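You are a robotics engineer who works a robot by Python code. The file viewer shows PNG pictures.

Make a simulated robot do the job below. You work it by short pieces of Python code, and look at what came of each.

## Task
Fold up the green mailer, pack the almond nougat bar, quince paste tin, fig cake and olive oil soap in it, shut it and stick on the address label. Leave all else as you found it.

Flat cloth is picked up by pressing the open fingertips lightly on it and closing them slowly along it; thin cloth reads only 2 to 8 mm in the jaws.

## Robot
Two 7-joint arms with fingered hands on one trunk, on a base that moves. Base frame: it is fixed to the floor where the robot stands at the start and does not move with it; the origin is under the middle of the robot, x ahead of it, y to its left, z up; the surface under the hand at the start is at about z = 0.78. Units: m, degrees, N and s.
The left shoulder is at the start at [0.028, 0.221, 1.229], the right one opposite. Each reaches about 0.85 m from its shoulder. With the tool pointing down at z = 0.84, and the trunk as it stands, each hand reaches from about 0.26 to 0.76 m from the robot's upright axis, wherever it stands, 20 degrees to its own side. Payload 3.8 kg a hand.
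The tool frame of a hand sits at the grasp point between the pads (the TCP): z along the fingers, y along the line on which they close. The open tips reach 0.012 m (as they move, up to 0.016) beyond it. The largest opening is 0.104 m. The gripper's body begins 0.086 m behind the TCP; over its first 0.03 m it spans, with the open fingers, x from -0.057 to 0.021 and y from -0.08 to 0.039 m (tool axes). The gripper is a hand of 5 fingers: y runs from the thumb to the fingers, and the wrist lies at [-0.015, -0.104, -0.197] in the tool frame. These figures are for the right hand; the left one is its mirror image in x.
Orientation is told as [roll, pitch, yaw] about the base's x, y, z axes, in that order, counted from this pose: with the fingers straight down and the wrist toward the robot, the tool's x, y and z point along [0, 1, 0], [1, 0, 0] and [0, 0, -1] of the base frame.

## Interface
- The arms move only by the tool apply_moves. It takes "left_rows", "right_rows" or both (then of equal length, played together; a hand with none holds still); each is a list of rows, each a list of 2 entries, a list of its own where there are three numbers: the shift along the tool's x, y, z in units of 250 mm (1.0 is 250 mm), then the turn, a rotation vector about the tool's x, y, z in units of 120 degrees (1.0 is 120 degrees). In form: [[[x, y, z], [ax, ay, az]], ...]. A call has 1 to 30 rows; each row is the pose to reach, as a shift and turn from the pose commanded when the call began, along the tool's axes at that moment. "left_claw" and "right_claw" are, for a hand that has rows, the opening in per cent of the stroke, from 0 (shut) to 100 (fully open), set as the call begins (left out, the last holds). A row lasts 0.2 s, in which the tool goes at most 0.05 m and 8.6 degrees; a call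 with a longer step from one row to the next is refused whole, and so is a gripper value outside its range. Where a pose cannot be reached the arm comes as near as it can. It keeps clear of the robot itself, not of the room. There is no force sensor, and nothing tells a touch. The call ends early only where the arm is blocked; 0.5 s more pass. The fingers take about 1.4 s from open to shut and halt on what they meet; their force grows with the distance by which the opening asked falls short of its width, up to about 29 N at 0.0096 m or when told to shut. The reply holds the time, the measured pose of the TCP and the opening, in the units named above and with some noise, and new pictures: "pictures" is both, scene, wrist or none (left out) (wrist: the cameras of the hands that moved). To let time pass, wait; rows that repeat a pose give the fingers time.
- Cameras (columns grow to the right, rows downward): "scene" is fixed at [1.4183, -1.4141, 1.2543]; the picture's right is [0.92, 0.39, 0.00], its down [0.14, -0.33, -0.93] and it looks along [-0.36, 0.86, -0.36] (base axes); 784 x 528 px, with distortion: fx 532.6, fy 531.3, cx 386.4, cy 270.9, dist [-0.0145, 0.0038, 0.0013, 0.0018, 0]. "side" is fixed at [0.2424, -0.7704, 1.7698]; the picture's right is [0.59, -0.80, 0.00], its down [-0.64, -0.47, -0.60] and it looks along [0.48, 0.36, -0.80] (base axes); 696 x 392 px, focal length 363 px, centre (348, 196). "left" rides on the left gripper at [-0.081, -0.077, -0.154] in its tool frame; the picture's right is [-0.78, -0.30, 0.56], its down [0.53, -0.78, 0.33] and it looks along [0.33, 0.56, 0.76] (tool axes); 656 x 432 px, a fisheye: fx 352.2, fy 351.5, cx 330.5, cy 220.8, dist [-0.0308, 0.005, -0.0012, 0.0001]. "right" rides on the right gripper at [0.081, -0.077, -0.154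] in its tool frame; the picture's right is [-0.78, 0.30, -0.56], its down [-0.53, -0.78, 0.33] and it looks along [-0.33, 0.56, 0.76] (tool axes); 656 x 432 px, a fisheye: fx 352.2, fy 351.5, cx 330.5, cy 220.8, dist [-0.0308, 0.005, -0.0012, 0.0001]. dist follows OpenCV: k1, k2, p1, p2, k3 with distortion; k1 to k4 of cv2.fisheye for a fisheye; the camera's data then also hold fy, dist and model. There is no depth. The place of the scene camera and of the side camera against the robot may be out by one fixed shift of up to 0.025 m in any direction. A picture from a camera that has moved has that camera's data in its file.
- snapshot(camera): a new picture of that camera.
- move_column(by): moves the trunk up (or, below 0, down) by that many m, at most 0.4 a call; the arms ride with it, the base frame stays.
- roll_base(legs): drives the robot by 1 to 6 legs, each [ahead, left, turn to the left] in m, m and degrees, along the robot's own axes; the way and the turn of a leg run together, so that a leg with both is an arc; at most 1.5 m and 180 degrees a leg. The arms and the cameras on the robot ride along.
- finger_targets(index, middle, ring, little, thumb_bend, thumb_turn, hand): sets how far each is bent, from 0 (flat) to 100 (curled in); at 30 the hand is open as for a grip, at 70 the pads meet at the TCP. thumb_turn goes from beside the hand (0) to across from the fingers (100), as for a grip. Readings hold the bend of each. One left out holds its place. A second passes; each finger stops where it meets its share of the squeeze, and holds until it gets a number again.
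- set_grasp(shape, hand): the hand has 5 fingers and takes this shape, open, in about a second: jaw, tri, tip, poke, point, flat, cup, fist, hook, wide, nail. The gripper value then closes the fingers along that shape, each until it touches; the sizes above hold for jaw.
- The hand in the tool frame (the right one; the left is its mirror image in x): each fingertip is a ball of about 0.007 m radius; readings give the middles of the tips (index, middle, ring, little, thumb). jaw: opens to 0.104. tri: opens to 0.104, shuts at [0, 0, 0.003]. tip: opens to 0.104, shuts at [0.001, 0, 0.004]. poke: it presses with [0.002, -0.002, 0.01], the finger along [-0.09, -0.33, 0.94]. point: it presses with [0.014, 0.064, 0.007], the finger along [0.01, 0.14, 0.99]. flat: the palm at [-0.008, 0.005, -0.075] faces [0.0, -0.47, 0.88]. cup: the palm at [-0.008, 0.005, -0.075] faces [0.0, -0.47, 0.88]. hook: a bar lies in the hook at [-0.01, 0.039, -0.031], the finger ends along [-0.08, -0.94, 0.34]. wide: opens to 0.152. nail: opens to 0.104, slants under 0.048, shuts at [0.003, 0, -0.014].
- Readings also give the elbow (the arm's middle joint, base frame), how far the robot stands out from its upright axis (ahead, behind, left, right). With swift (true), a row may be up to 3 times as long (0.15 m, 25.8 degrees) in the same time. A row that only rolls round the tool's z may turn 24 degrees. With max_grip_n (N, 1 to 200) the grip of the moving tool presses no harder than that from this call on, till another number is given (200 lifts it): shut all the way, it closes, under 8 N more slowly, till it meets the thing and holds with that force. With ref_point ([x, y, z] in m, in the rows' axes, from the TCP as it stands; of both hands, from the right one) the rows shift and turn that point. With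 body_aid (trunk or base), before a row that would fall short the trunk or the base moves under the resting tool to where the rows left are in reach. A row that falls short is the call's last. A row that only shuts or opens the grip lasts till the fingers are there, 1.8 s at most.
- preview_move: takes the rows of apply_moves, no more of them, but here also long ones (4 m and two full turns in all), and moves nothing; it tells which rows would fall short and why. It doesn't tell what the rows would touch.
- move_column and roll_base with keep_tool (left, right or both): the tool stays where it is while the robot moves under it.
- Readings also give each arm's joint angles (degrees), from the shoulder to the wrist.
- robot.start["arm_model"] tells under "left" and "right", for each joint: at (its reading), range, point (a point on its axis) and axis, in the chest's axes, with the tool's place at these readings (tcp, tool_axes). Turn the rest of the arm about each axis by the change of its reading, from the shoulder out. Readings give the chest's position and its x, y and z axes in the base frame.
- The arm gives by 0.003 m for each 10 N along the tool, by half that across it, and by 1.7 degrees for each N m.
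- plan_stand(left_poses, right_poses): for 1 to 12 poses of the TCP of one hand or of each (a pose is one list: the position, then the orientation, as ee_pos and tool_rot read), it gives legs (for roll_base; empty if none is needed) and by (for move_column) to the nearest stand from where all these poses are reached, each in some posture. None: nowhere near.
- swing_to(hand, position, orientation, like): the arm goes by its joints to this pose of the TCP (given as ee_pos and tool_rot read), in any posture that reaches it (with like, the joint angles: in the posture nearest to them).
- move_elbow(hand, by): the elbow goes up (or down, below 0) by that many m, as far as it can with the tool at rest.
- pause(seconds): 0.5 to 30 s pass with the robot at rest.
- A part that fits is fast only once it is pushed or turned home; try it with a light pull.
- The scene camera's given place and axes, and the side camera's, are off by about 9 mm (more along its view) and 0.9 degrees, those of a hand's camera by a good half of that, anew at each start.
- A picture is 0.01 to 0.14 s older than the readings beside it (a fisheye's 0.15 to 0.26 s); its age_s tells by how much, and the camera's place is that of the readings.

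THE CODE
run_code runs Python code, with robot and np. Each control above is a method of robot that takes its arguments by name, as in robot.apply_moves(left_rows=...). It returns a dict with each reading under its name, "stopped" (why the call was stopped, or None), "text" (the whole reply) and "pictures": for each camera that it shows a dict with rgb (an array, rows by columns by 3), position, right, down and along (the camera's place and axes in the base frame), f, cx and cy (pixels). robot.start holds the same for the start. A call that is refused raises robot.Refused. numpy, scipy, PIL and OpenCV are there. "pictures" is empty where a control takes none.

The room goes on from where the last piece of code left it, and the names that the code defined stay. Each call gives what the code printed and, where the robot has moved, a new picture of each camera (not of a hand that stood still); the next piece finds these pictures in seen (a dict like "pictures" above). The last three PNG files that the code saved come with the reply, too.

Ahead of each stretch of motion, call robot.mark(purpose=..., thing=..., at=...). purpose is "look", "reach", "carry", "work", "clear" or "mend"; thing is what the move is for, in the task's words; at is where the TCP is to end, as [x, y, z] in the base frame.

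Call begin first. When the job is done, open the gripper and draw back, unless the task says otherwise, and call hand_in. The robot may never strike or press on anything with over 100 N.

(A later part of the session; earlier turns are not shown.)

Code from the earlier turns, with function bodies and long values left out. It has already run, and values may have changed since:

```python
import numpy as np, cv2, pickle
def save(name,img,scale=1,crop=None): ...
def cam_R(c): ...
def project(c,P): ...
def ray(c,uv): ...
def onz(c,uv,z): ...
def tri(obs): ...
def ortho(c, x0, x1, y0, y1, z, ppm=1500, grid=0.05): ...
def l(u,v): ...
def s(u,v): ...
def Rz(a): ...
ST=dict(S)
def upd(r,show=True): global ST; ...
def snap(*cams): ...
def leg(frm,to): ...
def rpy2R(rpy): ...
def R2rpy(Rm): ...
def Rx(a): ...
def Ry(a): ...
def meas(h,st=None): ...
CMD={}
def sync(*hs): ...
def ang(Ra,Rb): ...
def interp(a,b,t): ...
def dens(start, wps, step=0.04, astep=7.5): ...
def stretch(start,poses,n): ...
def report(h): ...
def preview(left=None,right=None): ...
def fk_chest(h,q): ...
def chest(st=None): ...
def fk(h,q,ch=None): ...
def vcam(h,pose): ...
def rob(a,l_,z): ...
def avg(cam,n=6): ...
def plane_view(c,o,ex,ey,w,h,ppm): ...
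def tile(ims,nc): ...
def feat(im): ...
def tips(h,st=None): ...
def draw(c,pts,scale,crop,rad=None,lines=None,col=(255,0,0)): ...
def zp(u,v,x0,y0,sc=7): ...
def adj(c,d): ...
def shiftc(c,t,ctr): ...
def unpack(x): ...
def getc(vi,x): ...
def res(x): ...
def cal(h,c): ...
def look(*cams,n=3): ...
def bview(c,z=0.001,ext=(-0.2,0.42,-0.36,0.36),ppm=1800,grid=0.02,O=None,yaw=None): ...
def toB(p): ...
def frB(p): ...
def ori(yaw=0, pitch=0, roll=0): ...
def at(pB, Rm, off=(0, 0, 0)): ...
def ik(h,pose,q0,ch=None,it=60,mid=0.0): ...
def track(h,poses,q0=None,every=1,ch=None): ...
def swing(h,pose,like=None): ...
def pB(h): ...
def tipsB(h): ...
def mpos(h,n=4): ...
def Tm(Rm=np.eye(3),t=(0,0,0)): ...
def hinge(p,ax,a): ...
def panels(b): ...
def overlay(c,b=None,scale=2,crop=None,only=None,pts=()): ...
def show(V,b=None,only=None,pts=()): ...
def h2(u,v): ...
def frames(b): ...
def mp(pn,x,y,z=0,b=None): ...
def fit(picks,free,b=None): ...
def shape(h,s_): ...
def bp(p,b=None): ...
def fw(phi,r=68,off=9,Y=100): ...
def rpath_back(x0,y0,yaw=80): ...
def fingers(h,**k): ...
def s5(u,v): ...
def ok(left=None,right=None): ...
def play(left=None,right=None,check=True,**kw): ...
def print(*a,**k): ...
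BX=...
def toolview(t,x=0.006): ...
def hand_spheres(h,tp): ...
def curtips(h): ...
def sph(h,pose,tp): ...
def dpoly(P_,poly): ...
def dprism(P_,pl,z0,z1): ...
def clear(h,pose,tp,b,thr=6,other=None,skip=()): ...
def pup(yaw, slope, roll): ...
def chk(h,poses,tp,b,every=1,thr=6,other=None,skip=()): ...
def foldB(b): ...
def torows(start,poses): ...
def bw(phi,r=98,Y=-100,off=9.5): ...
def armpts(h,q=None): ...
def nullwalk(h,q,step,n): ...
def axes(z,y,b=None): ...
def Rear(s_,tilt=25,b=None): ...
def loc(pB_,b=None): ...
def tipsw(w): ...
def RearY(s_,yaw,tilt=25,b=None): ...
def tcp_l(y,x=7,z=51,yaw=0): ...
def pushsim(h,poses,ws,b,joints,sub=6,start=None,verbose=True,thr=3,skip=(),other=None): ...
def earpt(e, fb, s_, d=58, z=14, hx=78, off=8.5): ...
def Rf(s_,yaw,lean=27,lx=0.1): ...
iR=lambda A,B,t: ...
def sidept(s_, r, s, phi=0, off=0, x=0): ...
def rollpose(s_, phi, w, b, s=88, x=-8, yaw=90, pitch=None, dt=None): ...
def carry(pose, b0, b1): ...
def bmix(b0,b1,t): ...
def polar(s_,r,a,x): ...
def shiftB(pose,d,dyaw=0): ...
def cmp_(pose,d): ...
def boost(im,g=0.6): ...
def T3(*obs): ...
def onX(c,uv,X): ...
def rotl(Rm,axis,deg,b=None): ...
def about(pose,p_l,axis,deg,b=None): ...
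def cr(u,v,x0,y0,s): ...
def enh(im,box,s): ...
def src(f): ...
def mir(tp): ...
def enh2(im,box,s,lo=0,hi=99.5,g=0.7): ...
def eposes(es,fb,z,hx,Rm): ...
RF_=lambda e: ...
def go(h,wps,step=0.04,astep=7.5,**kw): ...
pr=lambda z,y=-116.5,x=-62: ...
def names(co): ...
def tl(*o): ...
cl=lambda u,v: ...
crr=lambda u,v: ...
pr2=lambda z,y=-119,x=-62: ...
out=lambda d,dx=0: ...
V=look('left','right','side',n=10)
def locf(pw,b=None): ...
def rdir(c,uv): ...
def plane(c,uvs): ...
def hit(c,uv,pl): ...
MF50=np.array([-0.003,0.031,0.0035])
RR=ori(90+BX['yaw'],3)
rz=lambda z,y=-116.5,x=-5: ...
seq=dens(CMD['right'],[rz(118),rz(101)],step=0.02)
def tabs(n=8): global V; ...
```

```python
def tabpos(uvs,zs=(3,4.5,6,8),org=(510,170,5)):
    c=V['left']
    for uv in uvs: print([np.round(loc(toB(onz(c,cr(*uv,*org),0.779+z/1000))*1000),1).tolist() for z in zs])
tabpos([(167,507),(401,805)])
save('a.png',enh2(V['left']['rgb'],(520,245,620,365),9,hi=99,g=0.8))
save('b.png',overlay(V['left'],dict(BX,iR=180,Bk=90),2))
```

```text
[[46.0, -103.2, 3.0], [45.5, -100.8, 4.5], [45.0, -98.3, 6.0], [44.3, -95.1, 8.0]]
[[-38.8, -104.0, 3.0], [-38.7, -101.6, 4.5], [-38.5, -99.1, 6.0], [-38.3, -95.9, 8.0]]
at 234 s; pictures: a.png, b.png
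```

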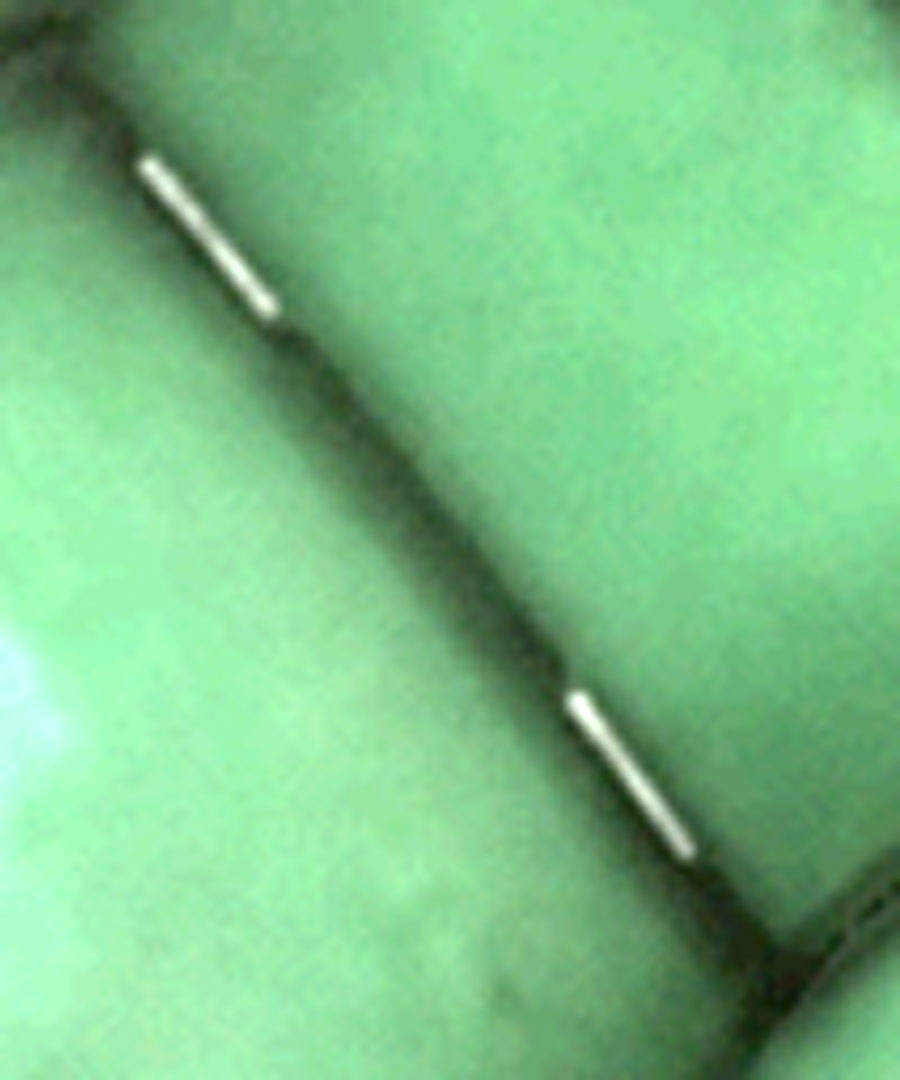

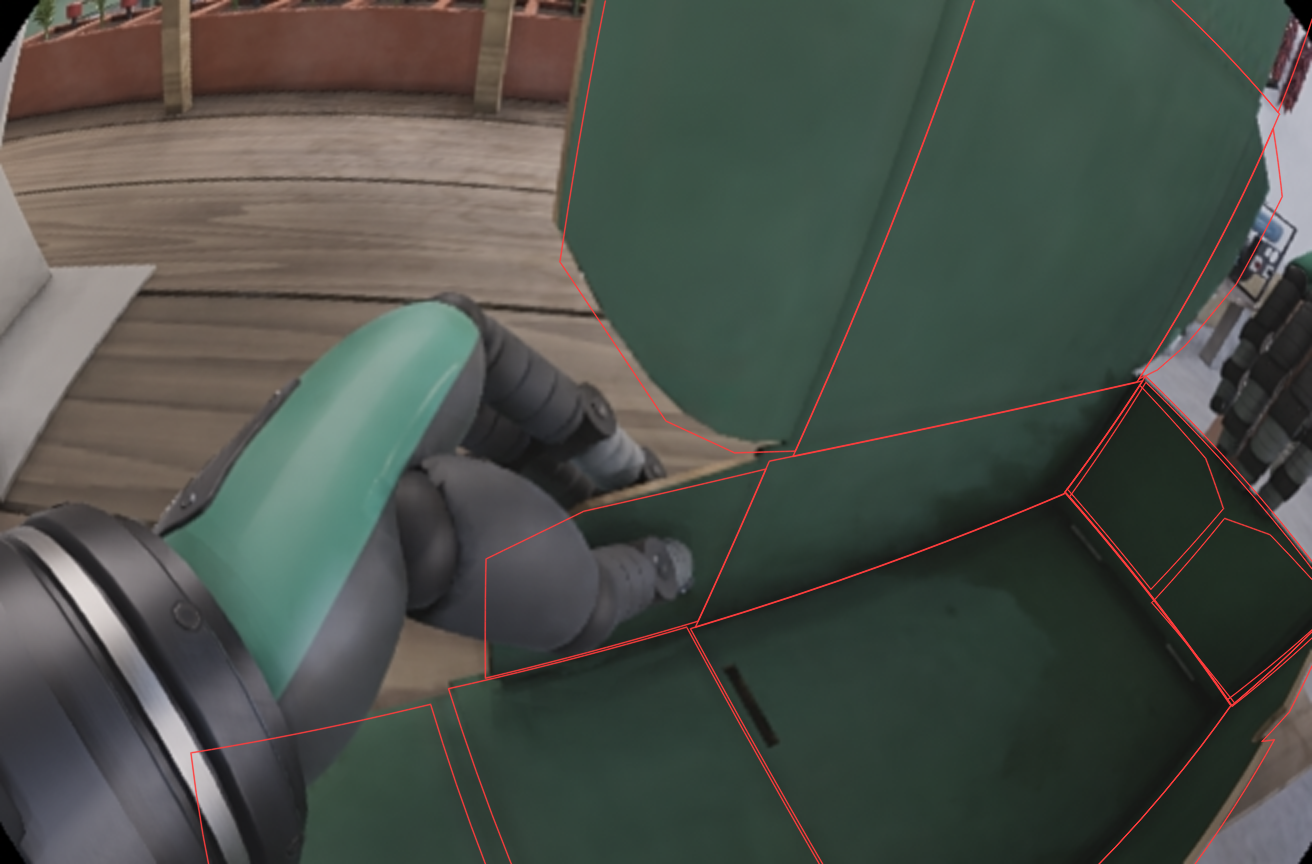

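```python
robot.mark(purpose='clear',thing='green mailer: ridge of the right wall',at=[float(v) for v in rz(103,-116)[0]])
play(right=[rz(88,-122),rz(96,-121),rz(103,-114)])
tabs(10)
save('c.png',enh2(V['right']['rgb'],(205,160,285,224),12))
```

```text
right t=234.8 pos [ 0.5427 -0.0311  0.8851] err mm [-0.3  1.1  1.2] ang 0.2 w 0.0497 q [54.1, 53.7, -32.7, 98.9, 102.6, -91.6, -62.5]
[50.0, 54.0, 50.0, 50.0, 50.0, 100.0] [[-16.1, -112.5, 102.7], [2.4, -116.8, 103.1], [18.2, -111.6, 107.6], [33.9, -109.8, 119.8], [-10.0, -179.5, 101.2]]
left t=234.8 pos [ 0.8349 -0.1238  0.8332] err mm [ 0.3 -0.5  2.6] ang 0.5 w 0.0002 q [47.7, 63.7, -59.6, 117.0, 40.2, -19.8, 81.5]
at 235 s; pictures: scene, right, side, a.png, b.png, c.png
```

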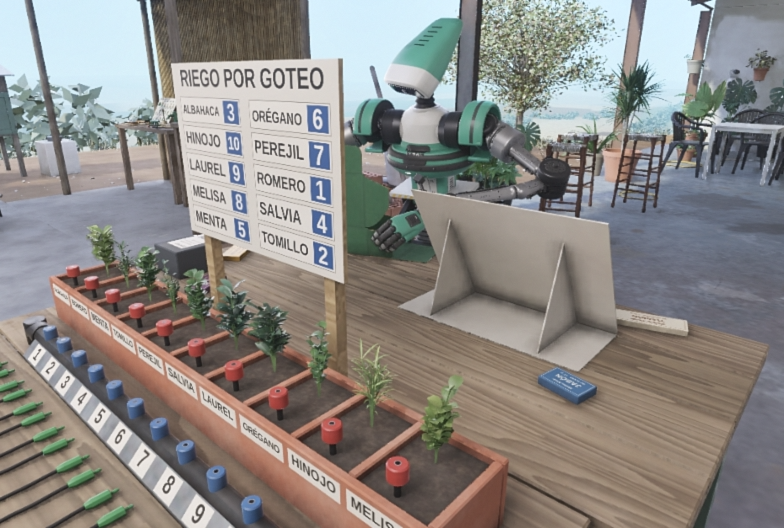

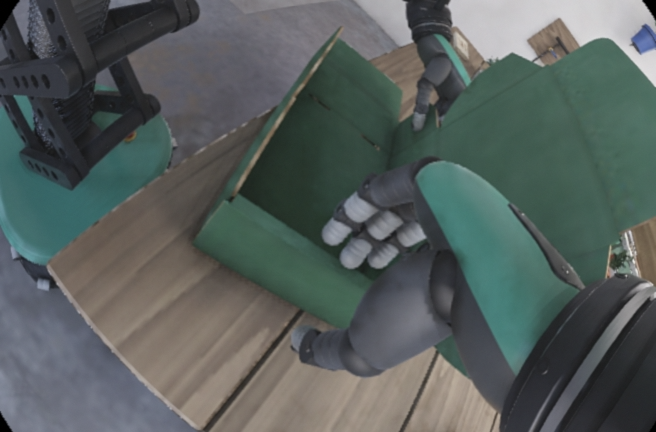

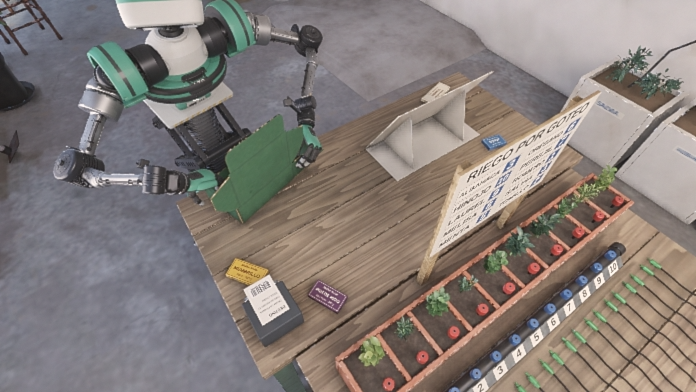

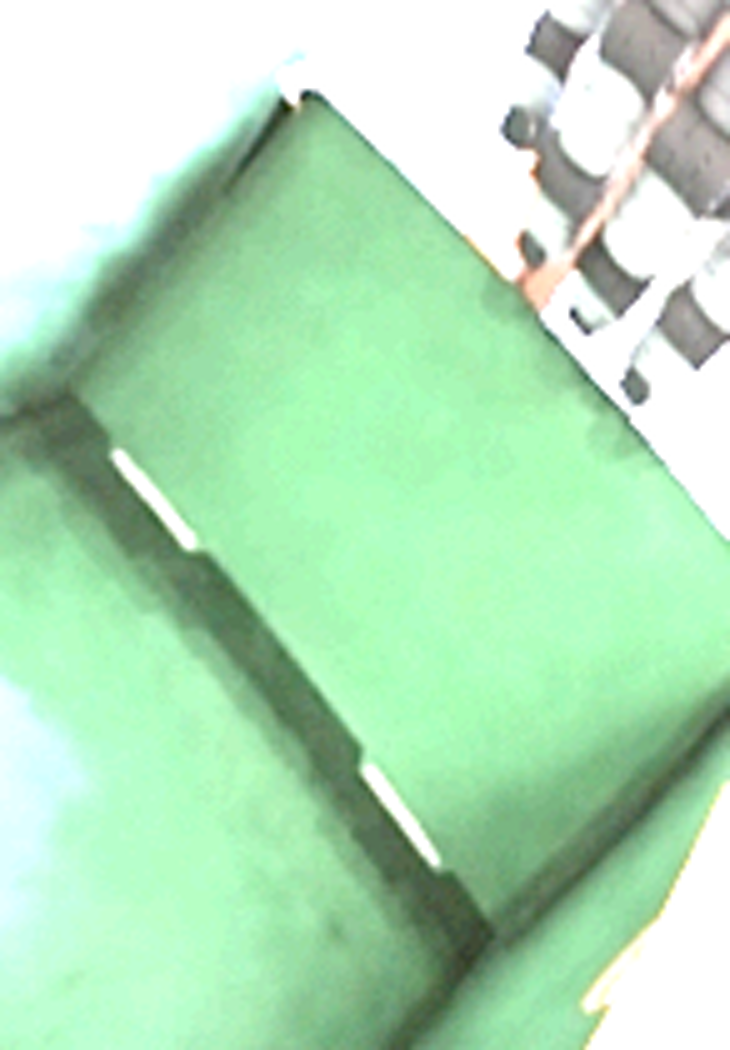

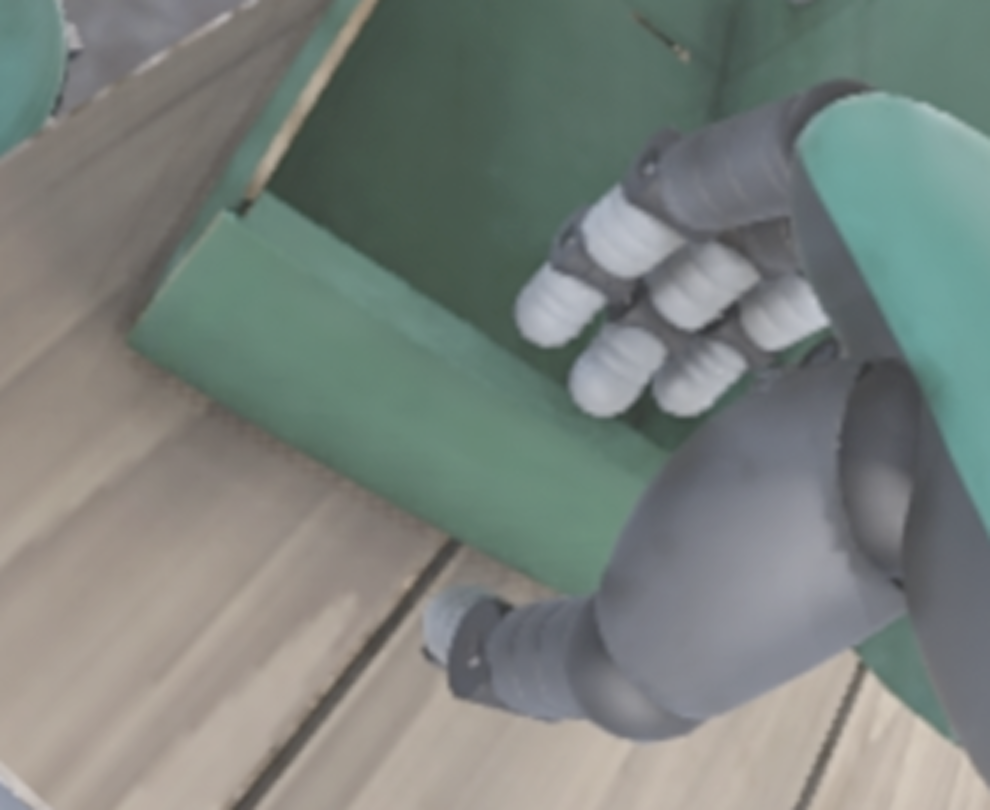

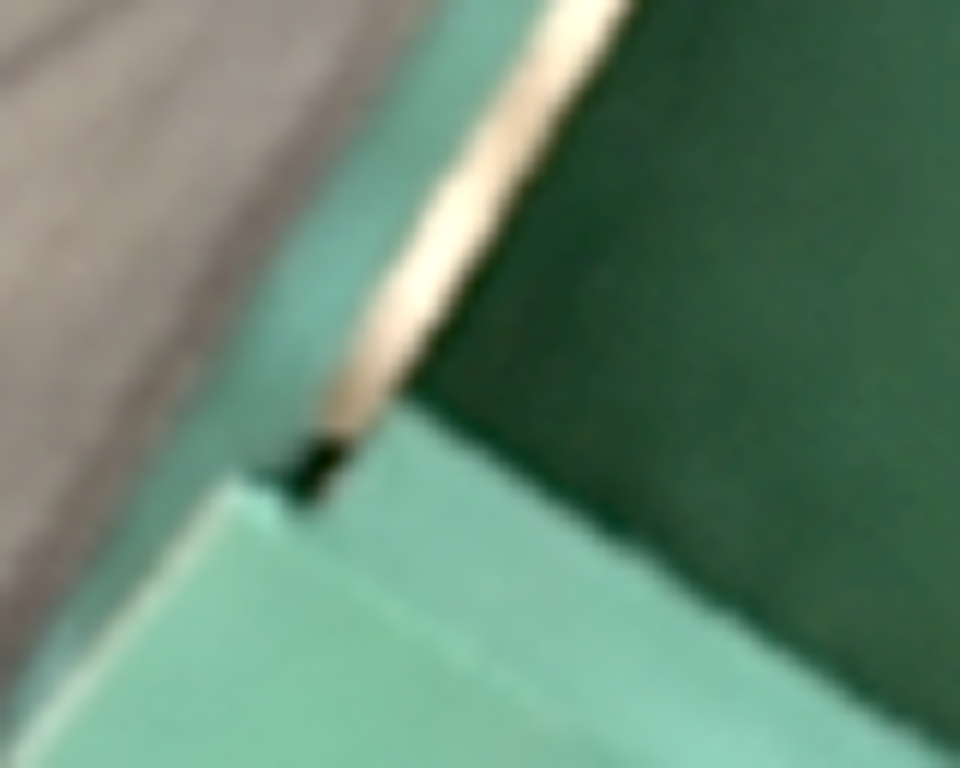

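```python
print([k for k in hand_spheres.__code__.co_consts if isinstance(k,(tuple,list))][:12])
tipf={58:(22.5,4),62:(17,4.2),66:(12,4.2),70:(6,4),74:(0,0),78:(-8.6,-9)}
for bend,(ty,tz) in tipf.items():
    o=[]
    for p in (5,10,15,20,25):
        cp,sp=np.cos(np.radians(p)),np.sin(np.radians(p)); dy=-8.5
        # ridge = tip + (dy,h)
        f=lambda h:-0.47*(ty+dy*cp+h*sp-5)+0.88*(tz+dy*sp-h*cp+75)
        h=f(0)/(f(0)-f(1)); o.append((p,round(89-h,1),round(ty+dy*cp+h*sp)))
    print(bend,o)
```

```text
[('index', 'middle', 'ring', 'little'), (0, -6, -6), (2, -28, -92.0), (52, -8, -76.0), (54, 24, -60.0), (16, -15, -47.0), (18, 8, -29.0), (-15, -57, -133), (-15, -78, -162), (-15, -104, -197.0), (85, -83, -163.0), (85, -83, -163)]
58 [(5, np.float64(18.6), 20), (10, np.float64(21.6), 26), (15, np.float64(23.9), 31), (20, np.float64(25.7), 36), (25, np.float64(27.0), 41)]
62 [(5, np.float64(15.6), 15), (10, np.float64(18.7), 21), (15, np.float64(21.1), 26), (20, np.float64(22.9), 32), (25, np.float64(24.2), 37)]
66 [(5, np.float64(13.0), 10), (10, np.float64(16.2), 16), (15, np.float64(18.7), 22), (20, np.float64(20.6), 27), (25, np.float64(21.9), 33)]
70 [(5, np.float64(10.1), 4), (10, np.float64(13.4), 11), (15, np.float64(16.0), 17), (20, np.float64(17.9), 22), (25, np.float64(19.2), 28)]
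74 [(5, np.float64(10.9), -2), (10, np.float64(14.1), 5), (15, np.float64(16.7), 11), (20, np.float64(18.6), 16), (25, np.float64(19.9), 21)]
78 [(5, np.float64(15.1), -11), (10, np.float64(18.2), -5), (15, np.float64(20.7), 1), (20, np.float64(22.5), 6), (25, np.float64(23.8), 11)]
at 235 s; pictures: none, as the robot has not moved
```

```python
MF66=np.array([-0.003,0.012,0.004])
RD=lambda p: ori(90+BX['yaw'],p)
dz=lambda y,z,p=16,x=-8: at(bp([x,y,z]),RD(p),MF66)
tp66=np.array([[6.5,12,4],[-11,12,4],[-27.5,13,0],[-42,20,-12],[0,-80,-10]])
way=[dz(-108,101,7),dz(-97,90,10),dz(-92,70,13),dz(-88,48,16),dz(-92,34),dz(-101,27),dz(-107,24)]
for w_,ir in zip(way,[153,153,153,155,162,172,179]): print(clear('right',w_,tp66,dict(BX,iR=ir),thr=6))
robot.mark(purpose='work',thing='green mailer: right inner panel',at=[float(v) for v in way[-1][0]])
fingers('right',index=66,middle=66,ring=66,little=62,thumb_bend=18)
go('right',way,step=0.025)
tabs()
```

```text
{}
{}
{'indexT/iR': 5, 'middleT/iR': 5}
{'indexT/iR': 0, 'middleT/iR': 0, 'ringT/iR': 2, 'index2/iR': 5, 'middle2/iR': 6}
{'indexT/iR': -2, 'middleT/iR': -2, 'ringT/iR': -1, 'index2/iR': 2, 'middle2/iR': 3, 'ring2/iR': 4}
{'indexT/iR': -2, 'ringT/iR': -2, 'middleT/iR': -2, 'index2/iR': 1, 'little1/iR': 1, 'ring2/iR': 2, 'middle2/iR': 2, 'littleT/iR': 4, 'little2/iR': 4, 'index1/iR': 5, 'little1/eBR': 6}
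{'little1/iR': -6, 'little1/eBR': -1, 'index1/iR': -1, 'indexT/iR': -1, 'ringT/iR': -1, 'middleT/iR': -1, 'little1/sR': 0, 'indexT/eFR': 1, 'middleT/eFR': 1, 'index2/iR': 1, 'little2/iR': 1, 'ring1/iR': 1, 'ring2/iR': 2, 'middle2/iR': 2, 'index2/eFR': 3, 'middle2/eFR': 3, 'index1/eFR': 3, 'middle1/iR': 3, 'littleT/iR': 3, 'ringT/eBR': 4, 'thumbT/table': 4, 'little2/eBR': 5, 'middleT/eBR': 5, 'index1/sR': 5}
[65.0, 66.0, 66.0, 61.0, 23.0, 100.0] [[0.006, 0.0134, 0.0047], [-0.0109, 0.0131, 0.0045], [-0.027, 0.0125, 0.0001], [-0.0421, 0.0202, -0.0122], [-0.0057, -0.0676, -0.0015]]
right t=237.8 pos [ 0.5697 -0.0294  0.8027] err mm [ 1.1  0.2 -0.8] ang 0.5 w 0.067 q [41.9, 50.6, -31.8, 92.7, 107.9, -82.3, -76.1]
[65.0, 66.0, 66.0, 61.0, 19.0, 100.0] [[-17.2, -104.4, 22.8], [-0.3, -104.7, 22.9], [15.8, -106.4, 27.1], [30.9, -101.4, 41.0], [-5.1, -184.0, 7.0]]
left t=237.8 pos [ 0.8348 -0.1237  0.8333] err mm [ 0.2 -0.4  2.7] ang 0.5 w 0.0002 q [47.8, 63.7, -59.6, 117.0, 40.1, -19.9, 81.5]
at 238 s; pictures: scene, right, side, a.png, b.png
```

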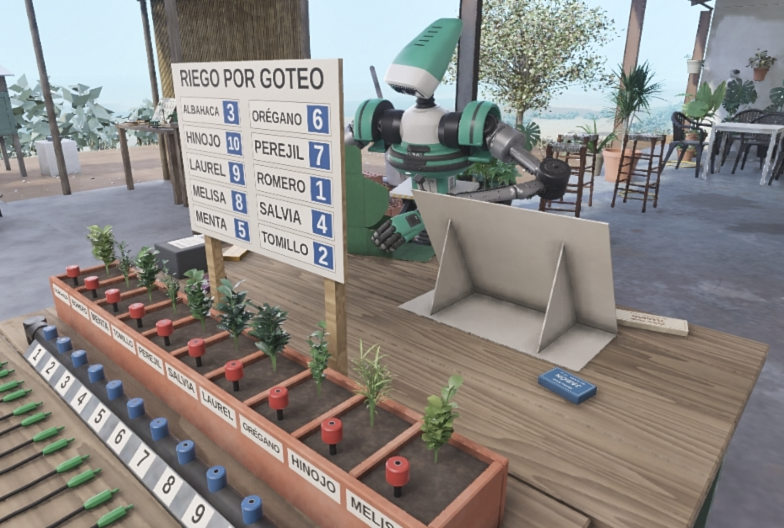

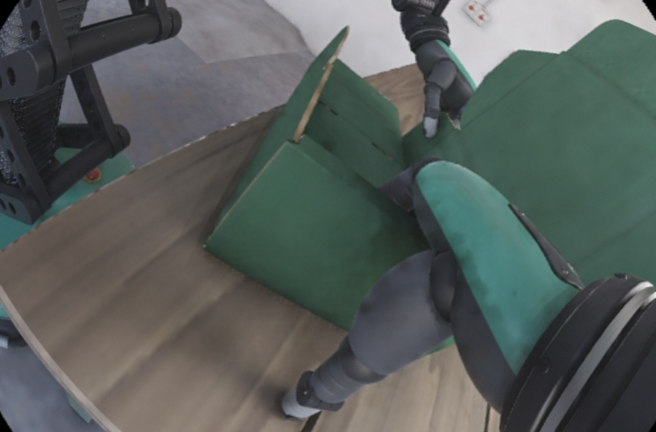

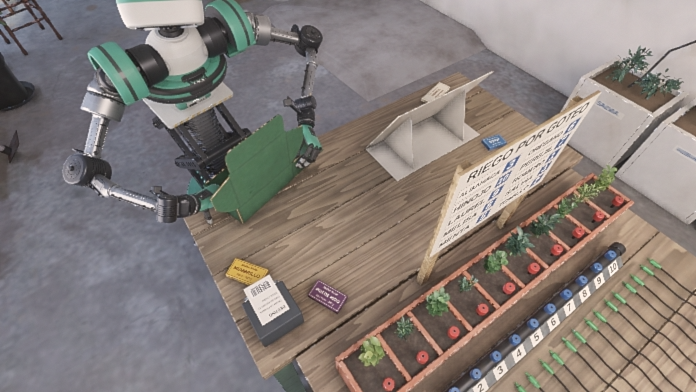

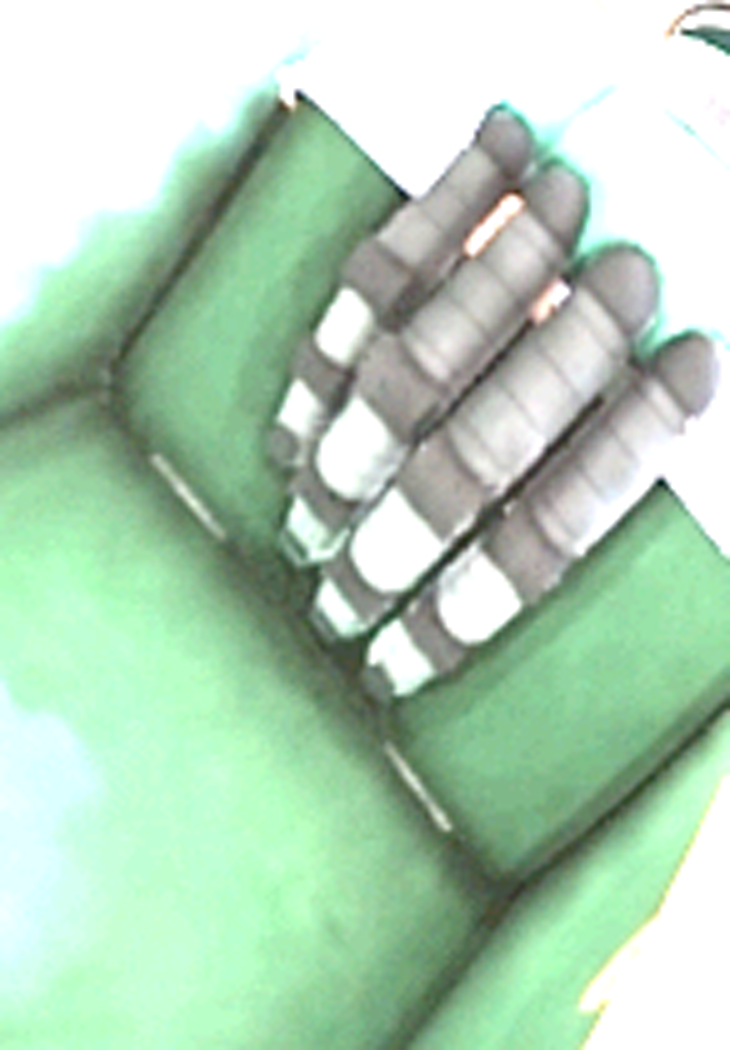

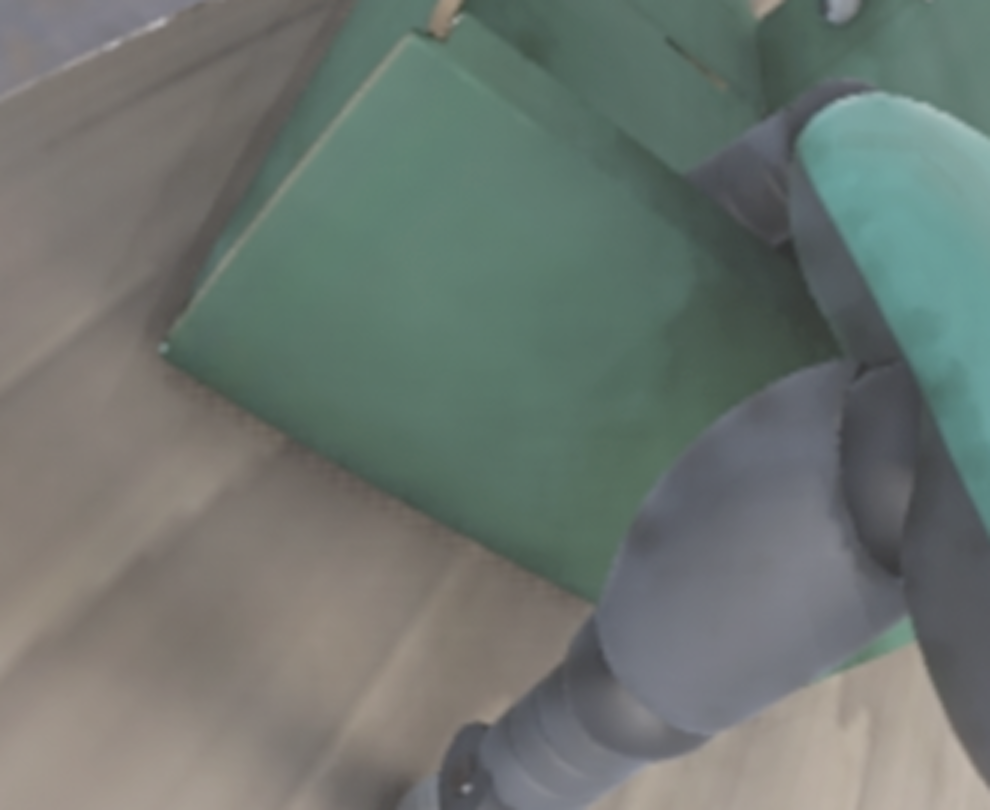

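```python
tabpos([(188,497),(418,787)])
c=V['left']
print(np.round(loc(toB(onz(c,h2(752,706),0.779+0.003))*1000),1))
fingers('right',thumb_bend=2)
print(np.round([loc(t) for t in tipsB('right')],1).tolist())
```

```text
[[44.1, -113.8, 3.0], [43.6, -111.3, 4.5], [43.1, -108.8, 6.0], [42.5, -105.4, 8.0]]
[[-40.5, -114.9, 3.0], [-40.3, -112.4, 4.5], [-40.2, -109.9, 6.0], [-39.9, -106.6, 8.0]]
[ 42.5 115.2   3. ]
[65.0, 66.0, 66.0, 61.0, 0.0, 100.0] [[0.006, 0.0134, 0.0047], [-0.0109, 0.0131, 0.0045], [-0.0287, 0.0135, 0.0006], [-0.0449, 0.0202, -0.0119], [-0.0061, -0.075, -0.0057]]
[[-17.5, -104.9, 22.6], [-0.6, -105.1, 22.8], [17.2, -105.7, 26.7], [33.3, -102.5, 40.5], [-4.9, -192.8, 9.1]]
at 239 s; pictures: scene, right, side
```

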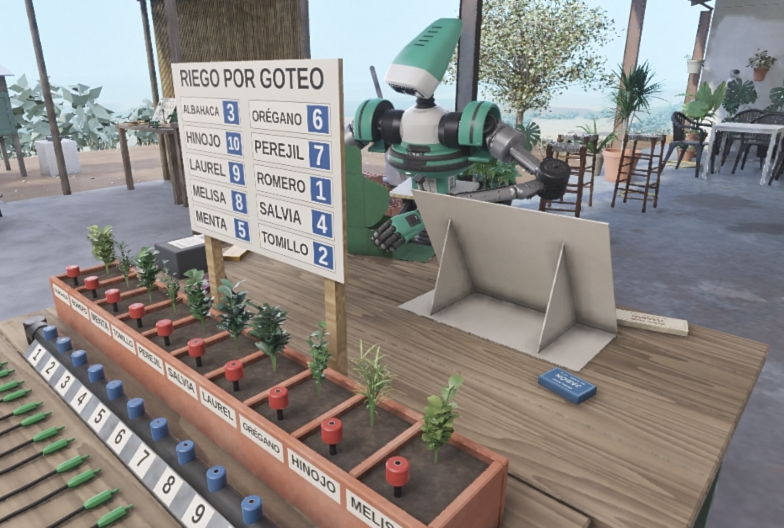

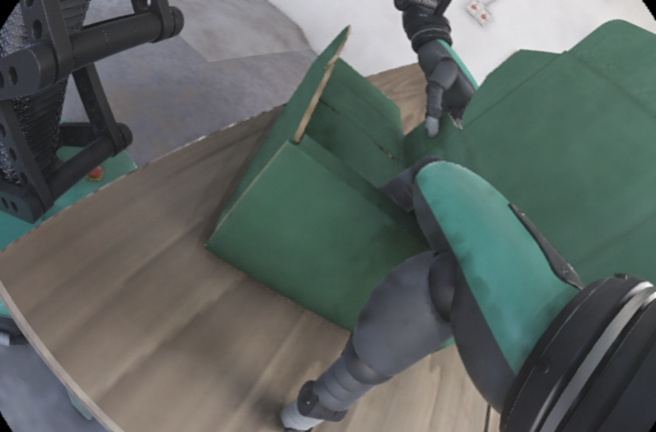

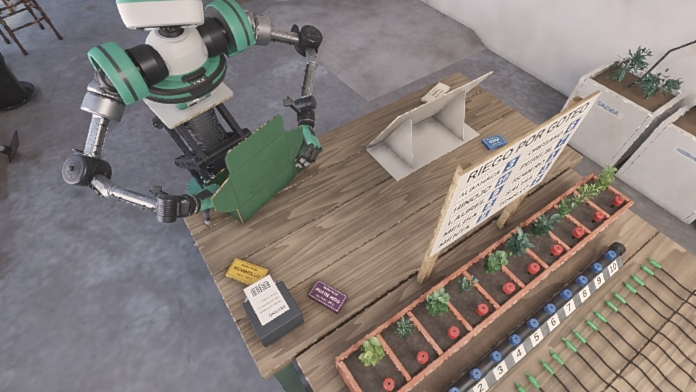

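```python
way=[dz(-109,22.5,14),dz(-111,20.5,12)]
play(right=way)
tabs()
save('c.png',enh2(V['left']['rgb'],(520,240,620,360),9,hi=85,g=0.8))
```

```text
right t=240.0 pos [ 0.5662 -0.0299  0.8028] err mm [ 1.5 -0.4  1.9] ang 0.4 w 0.0741 q [43.3, 51.2, -33.1, 94.3, 104.6, -82.5, -73.5]
[65.0, 66.0, 67.0, 64.0, 0.0, 100.0] [[-16.7, -108.0, 21.9], [0.2, -108.3, 22.0], [16.4, -109.4, 26.4], [28.9, -107.4, 38.5], [-4.3, -196.6, 14.3]]
left t=240.0 pos [ 0.8345 -0.1236  0.8332] err mm [-0.1 -0.3  2.6] ang 0.5 w 0.0002 q [47.8, 63.6, -59.6, 117.0, 40.1, -19.9, 81.5]
at 240 s; pictures: scene, right, side, a.png, b.png, c.png
```

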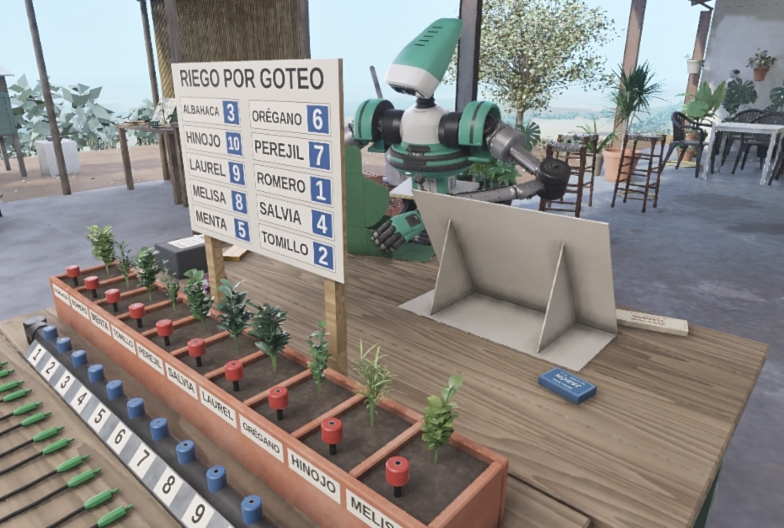

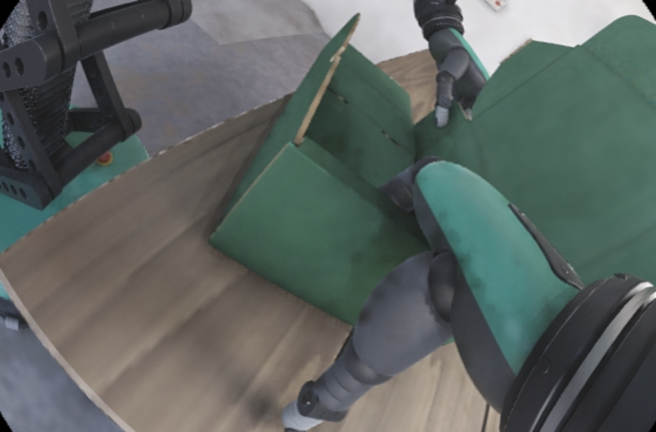

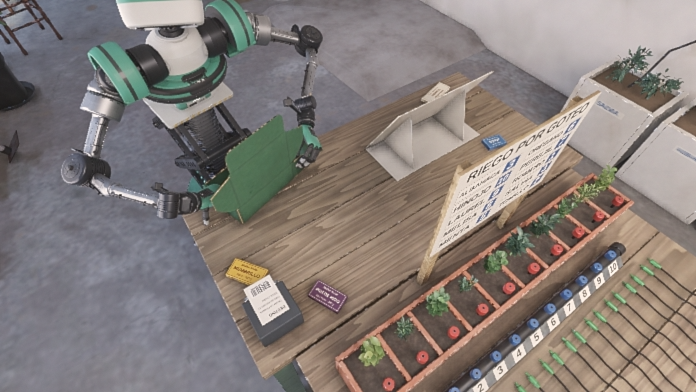

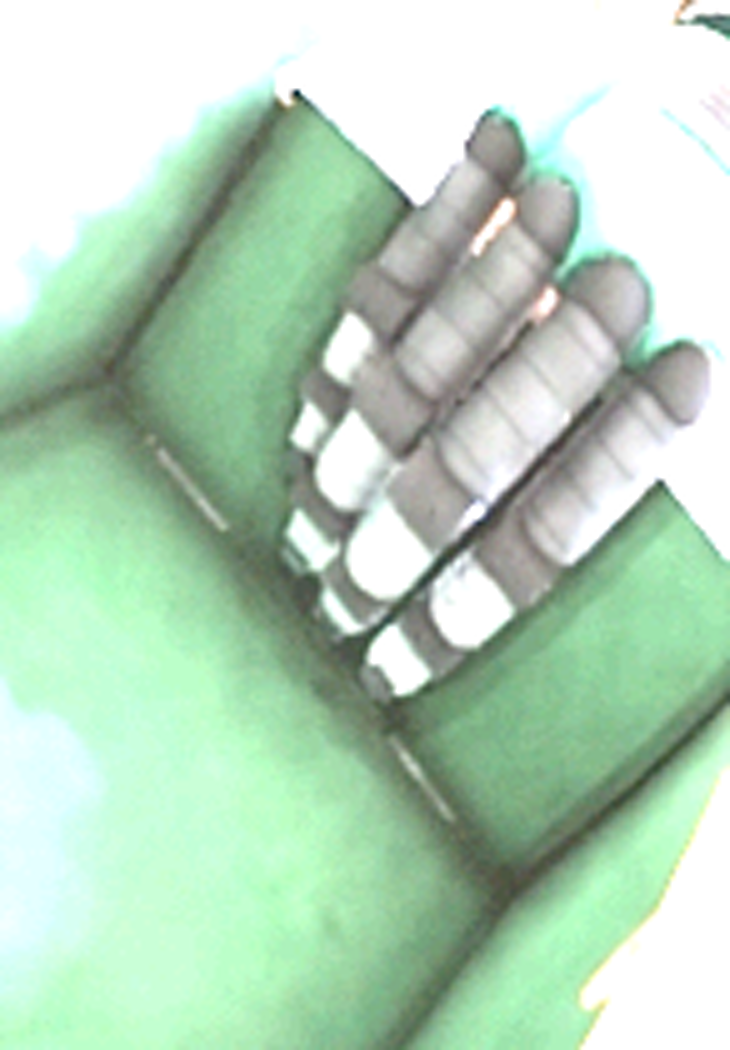

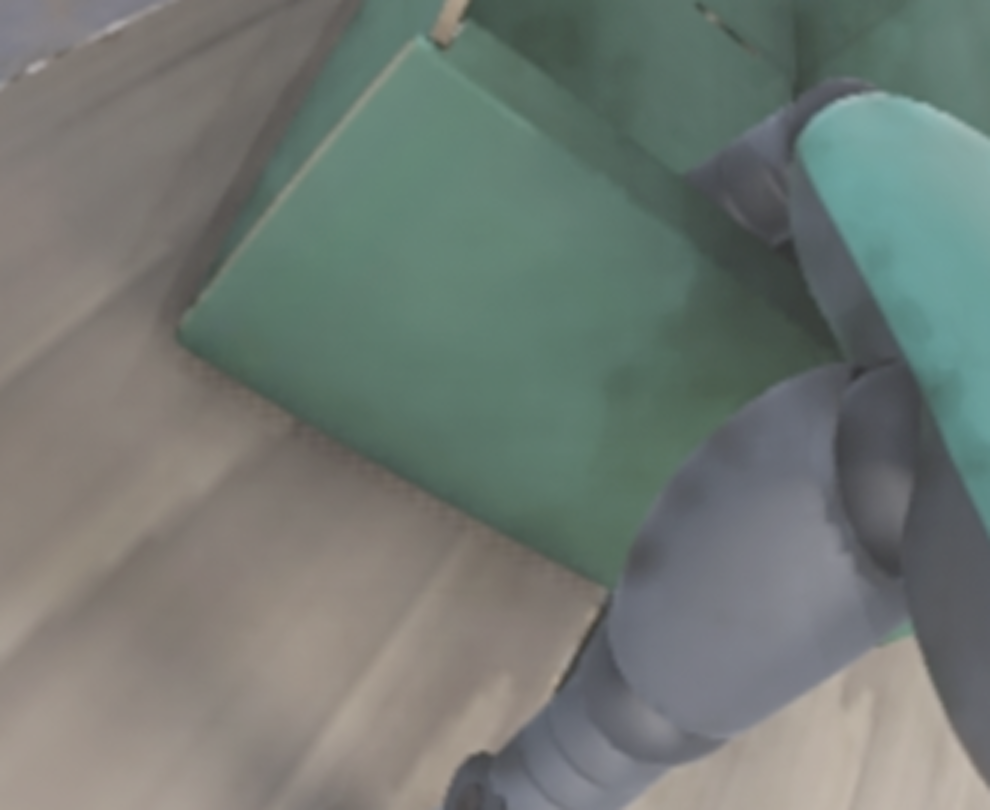

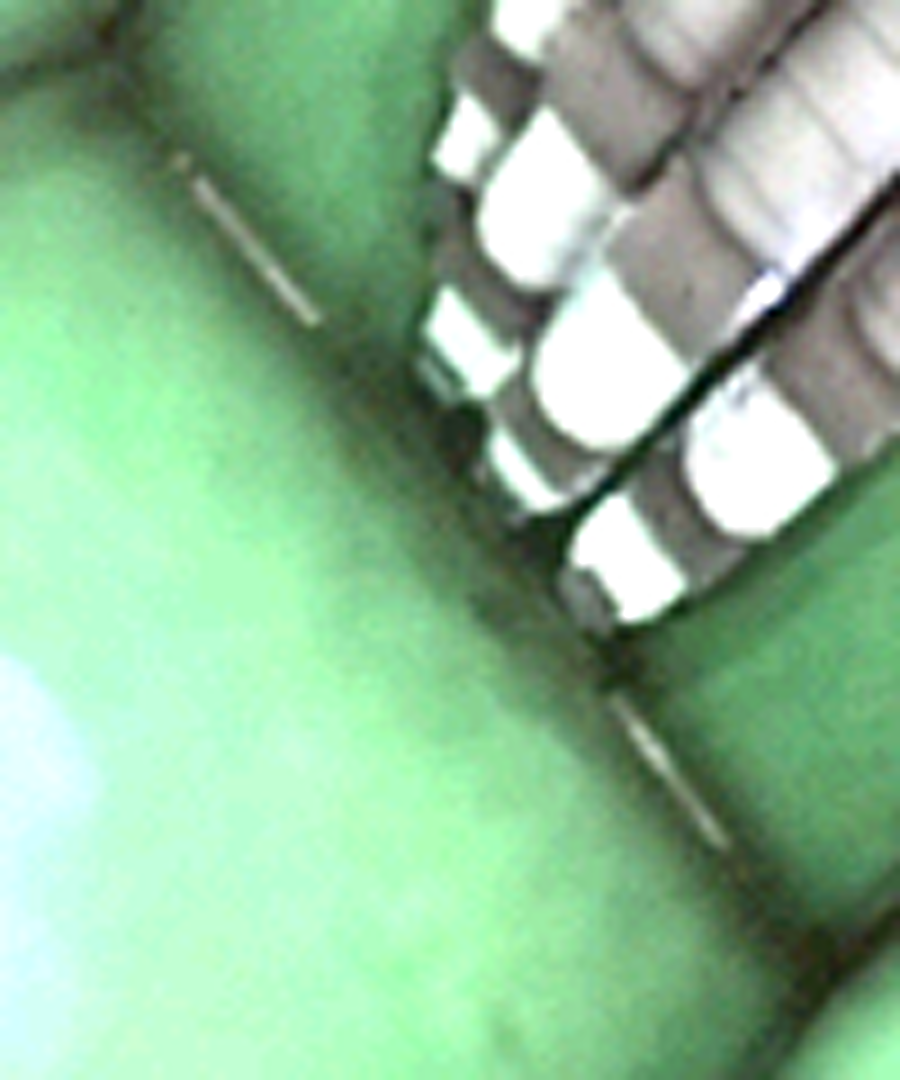

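```python
tabpos([(193,490),(423,778)])
way=[dz(-111.5,16,12),dz(-112,11,12)]
play(right=way)
tabs()
save('c.png',enh2(V['left']['rgb'],(520,240,620,360),9,hi=85,g=0.8))
```

```text
[[44.7, -117.8, 3.0], [44.2, -115.3, 4.5], [43.7, -112.7, 6.0], [43.1, -109.4, 8.0]]
[[-40.2, -119.2, 3.0], [-40.0, -116.7, 4.5], [-39.9, -114.1, 6.0], [-39.7, -110.8, 8.0]]
right t=240.9 pos [ 0.565  -0.0298  0.795 ] err mm [ 1.3 -0.3  3.6] ang 0.9 w 0.0742 q [42.7, 51.0, -33.2, 93.9, 104.3, -81.9, -74.8]
[65.0, 66.0, 66.0, 63.0, 0.0, 100.0] [[-16.7, -109.2, 14.0], [0.1, -110.0, 14.6], [13.9, -111.3, 17.2], [28.4, -107.2, 32.3], [-4.1, -197.8, 6.7]]
left t=240.9 pos [ 0.8334 -0.123   0.8343] err mm [-1.2  0.3  3.7] ang 0.5 w 0.0002 q [47.7, 63.5, -59.6, 117.0, 40.0, -19.9, 81.6]
at 241 s; pictures: scene, right, side, a.png, b.png, c.png
```

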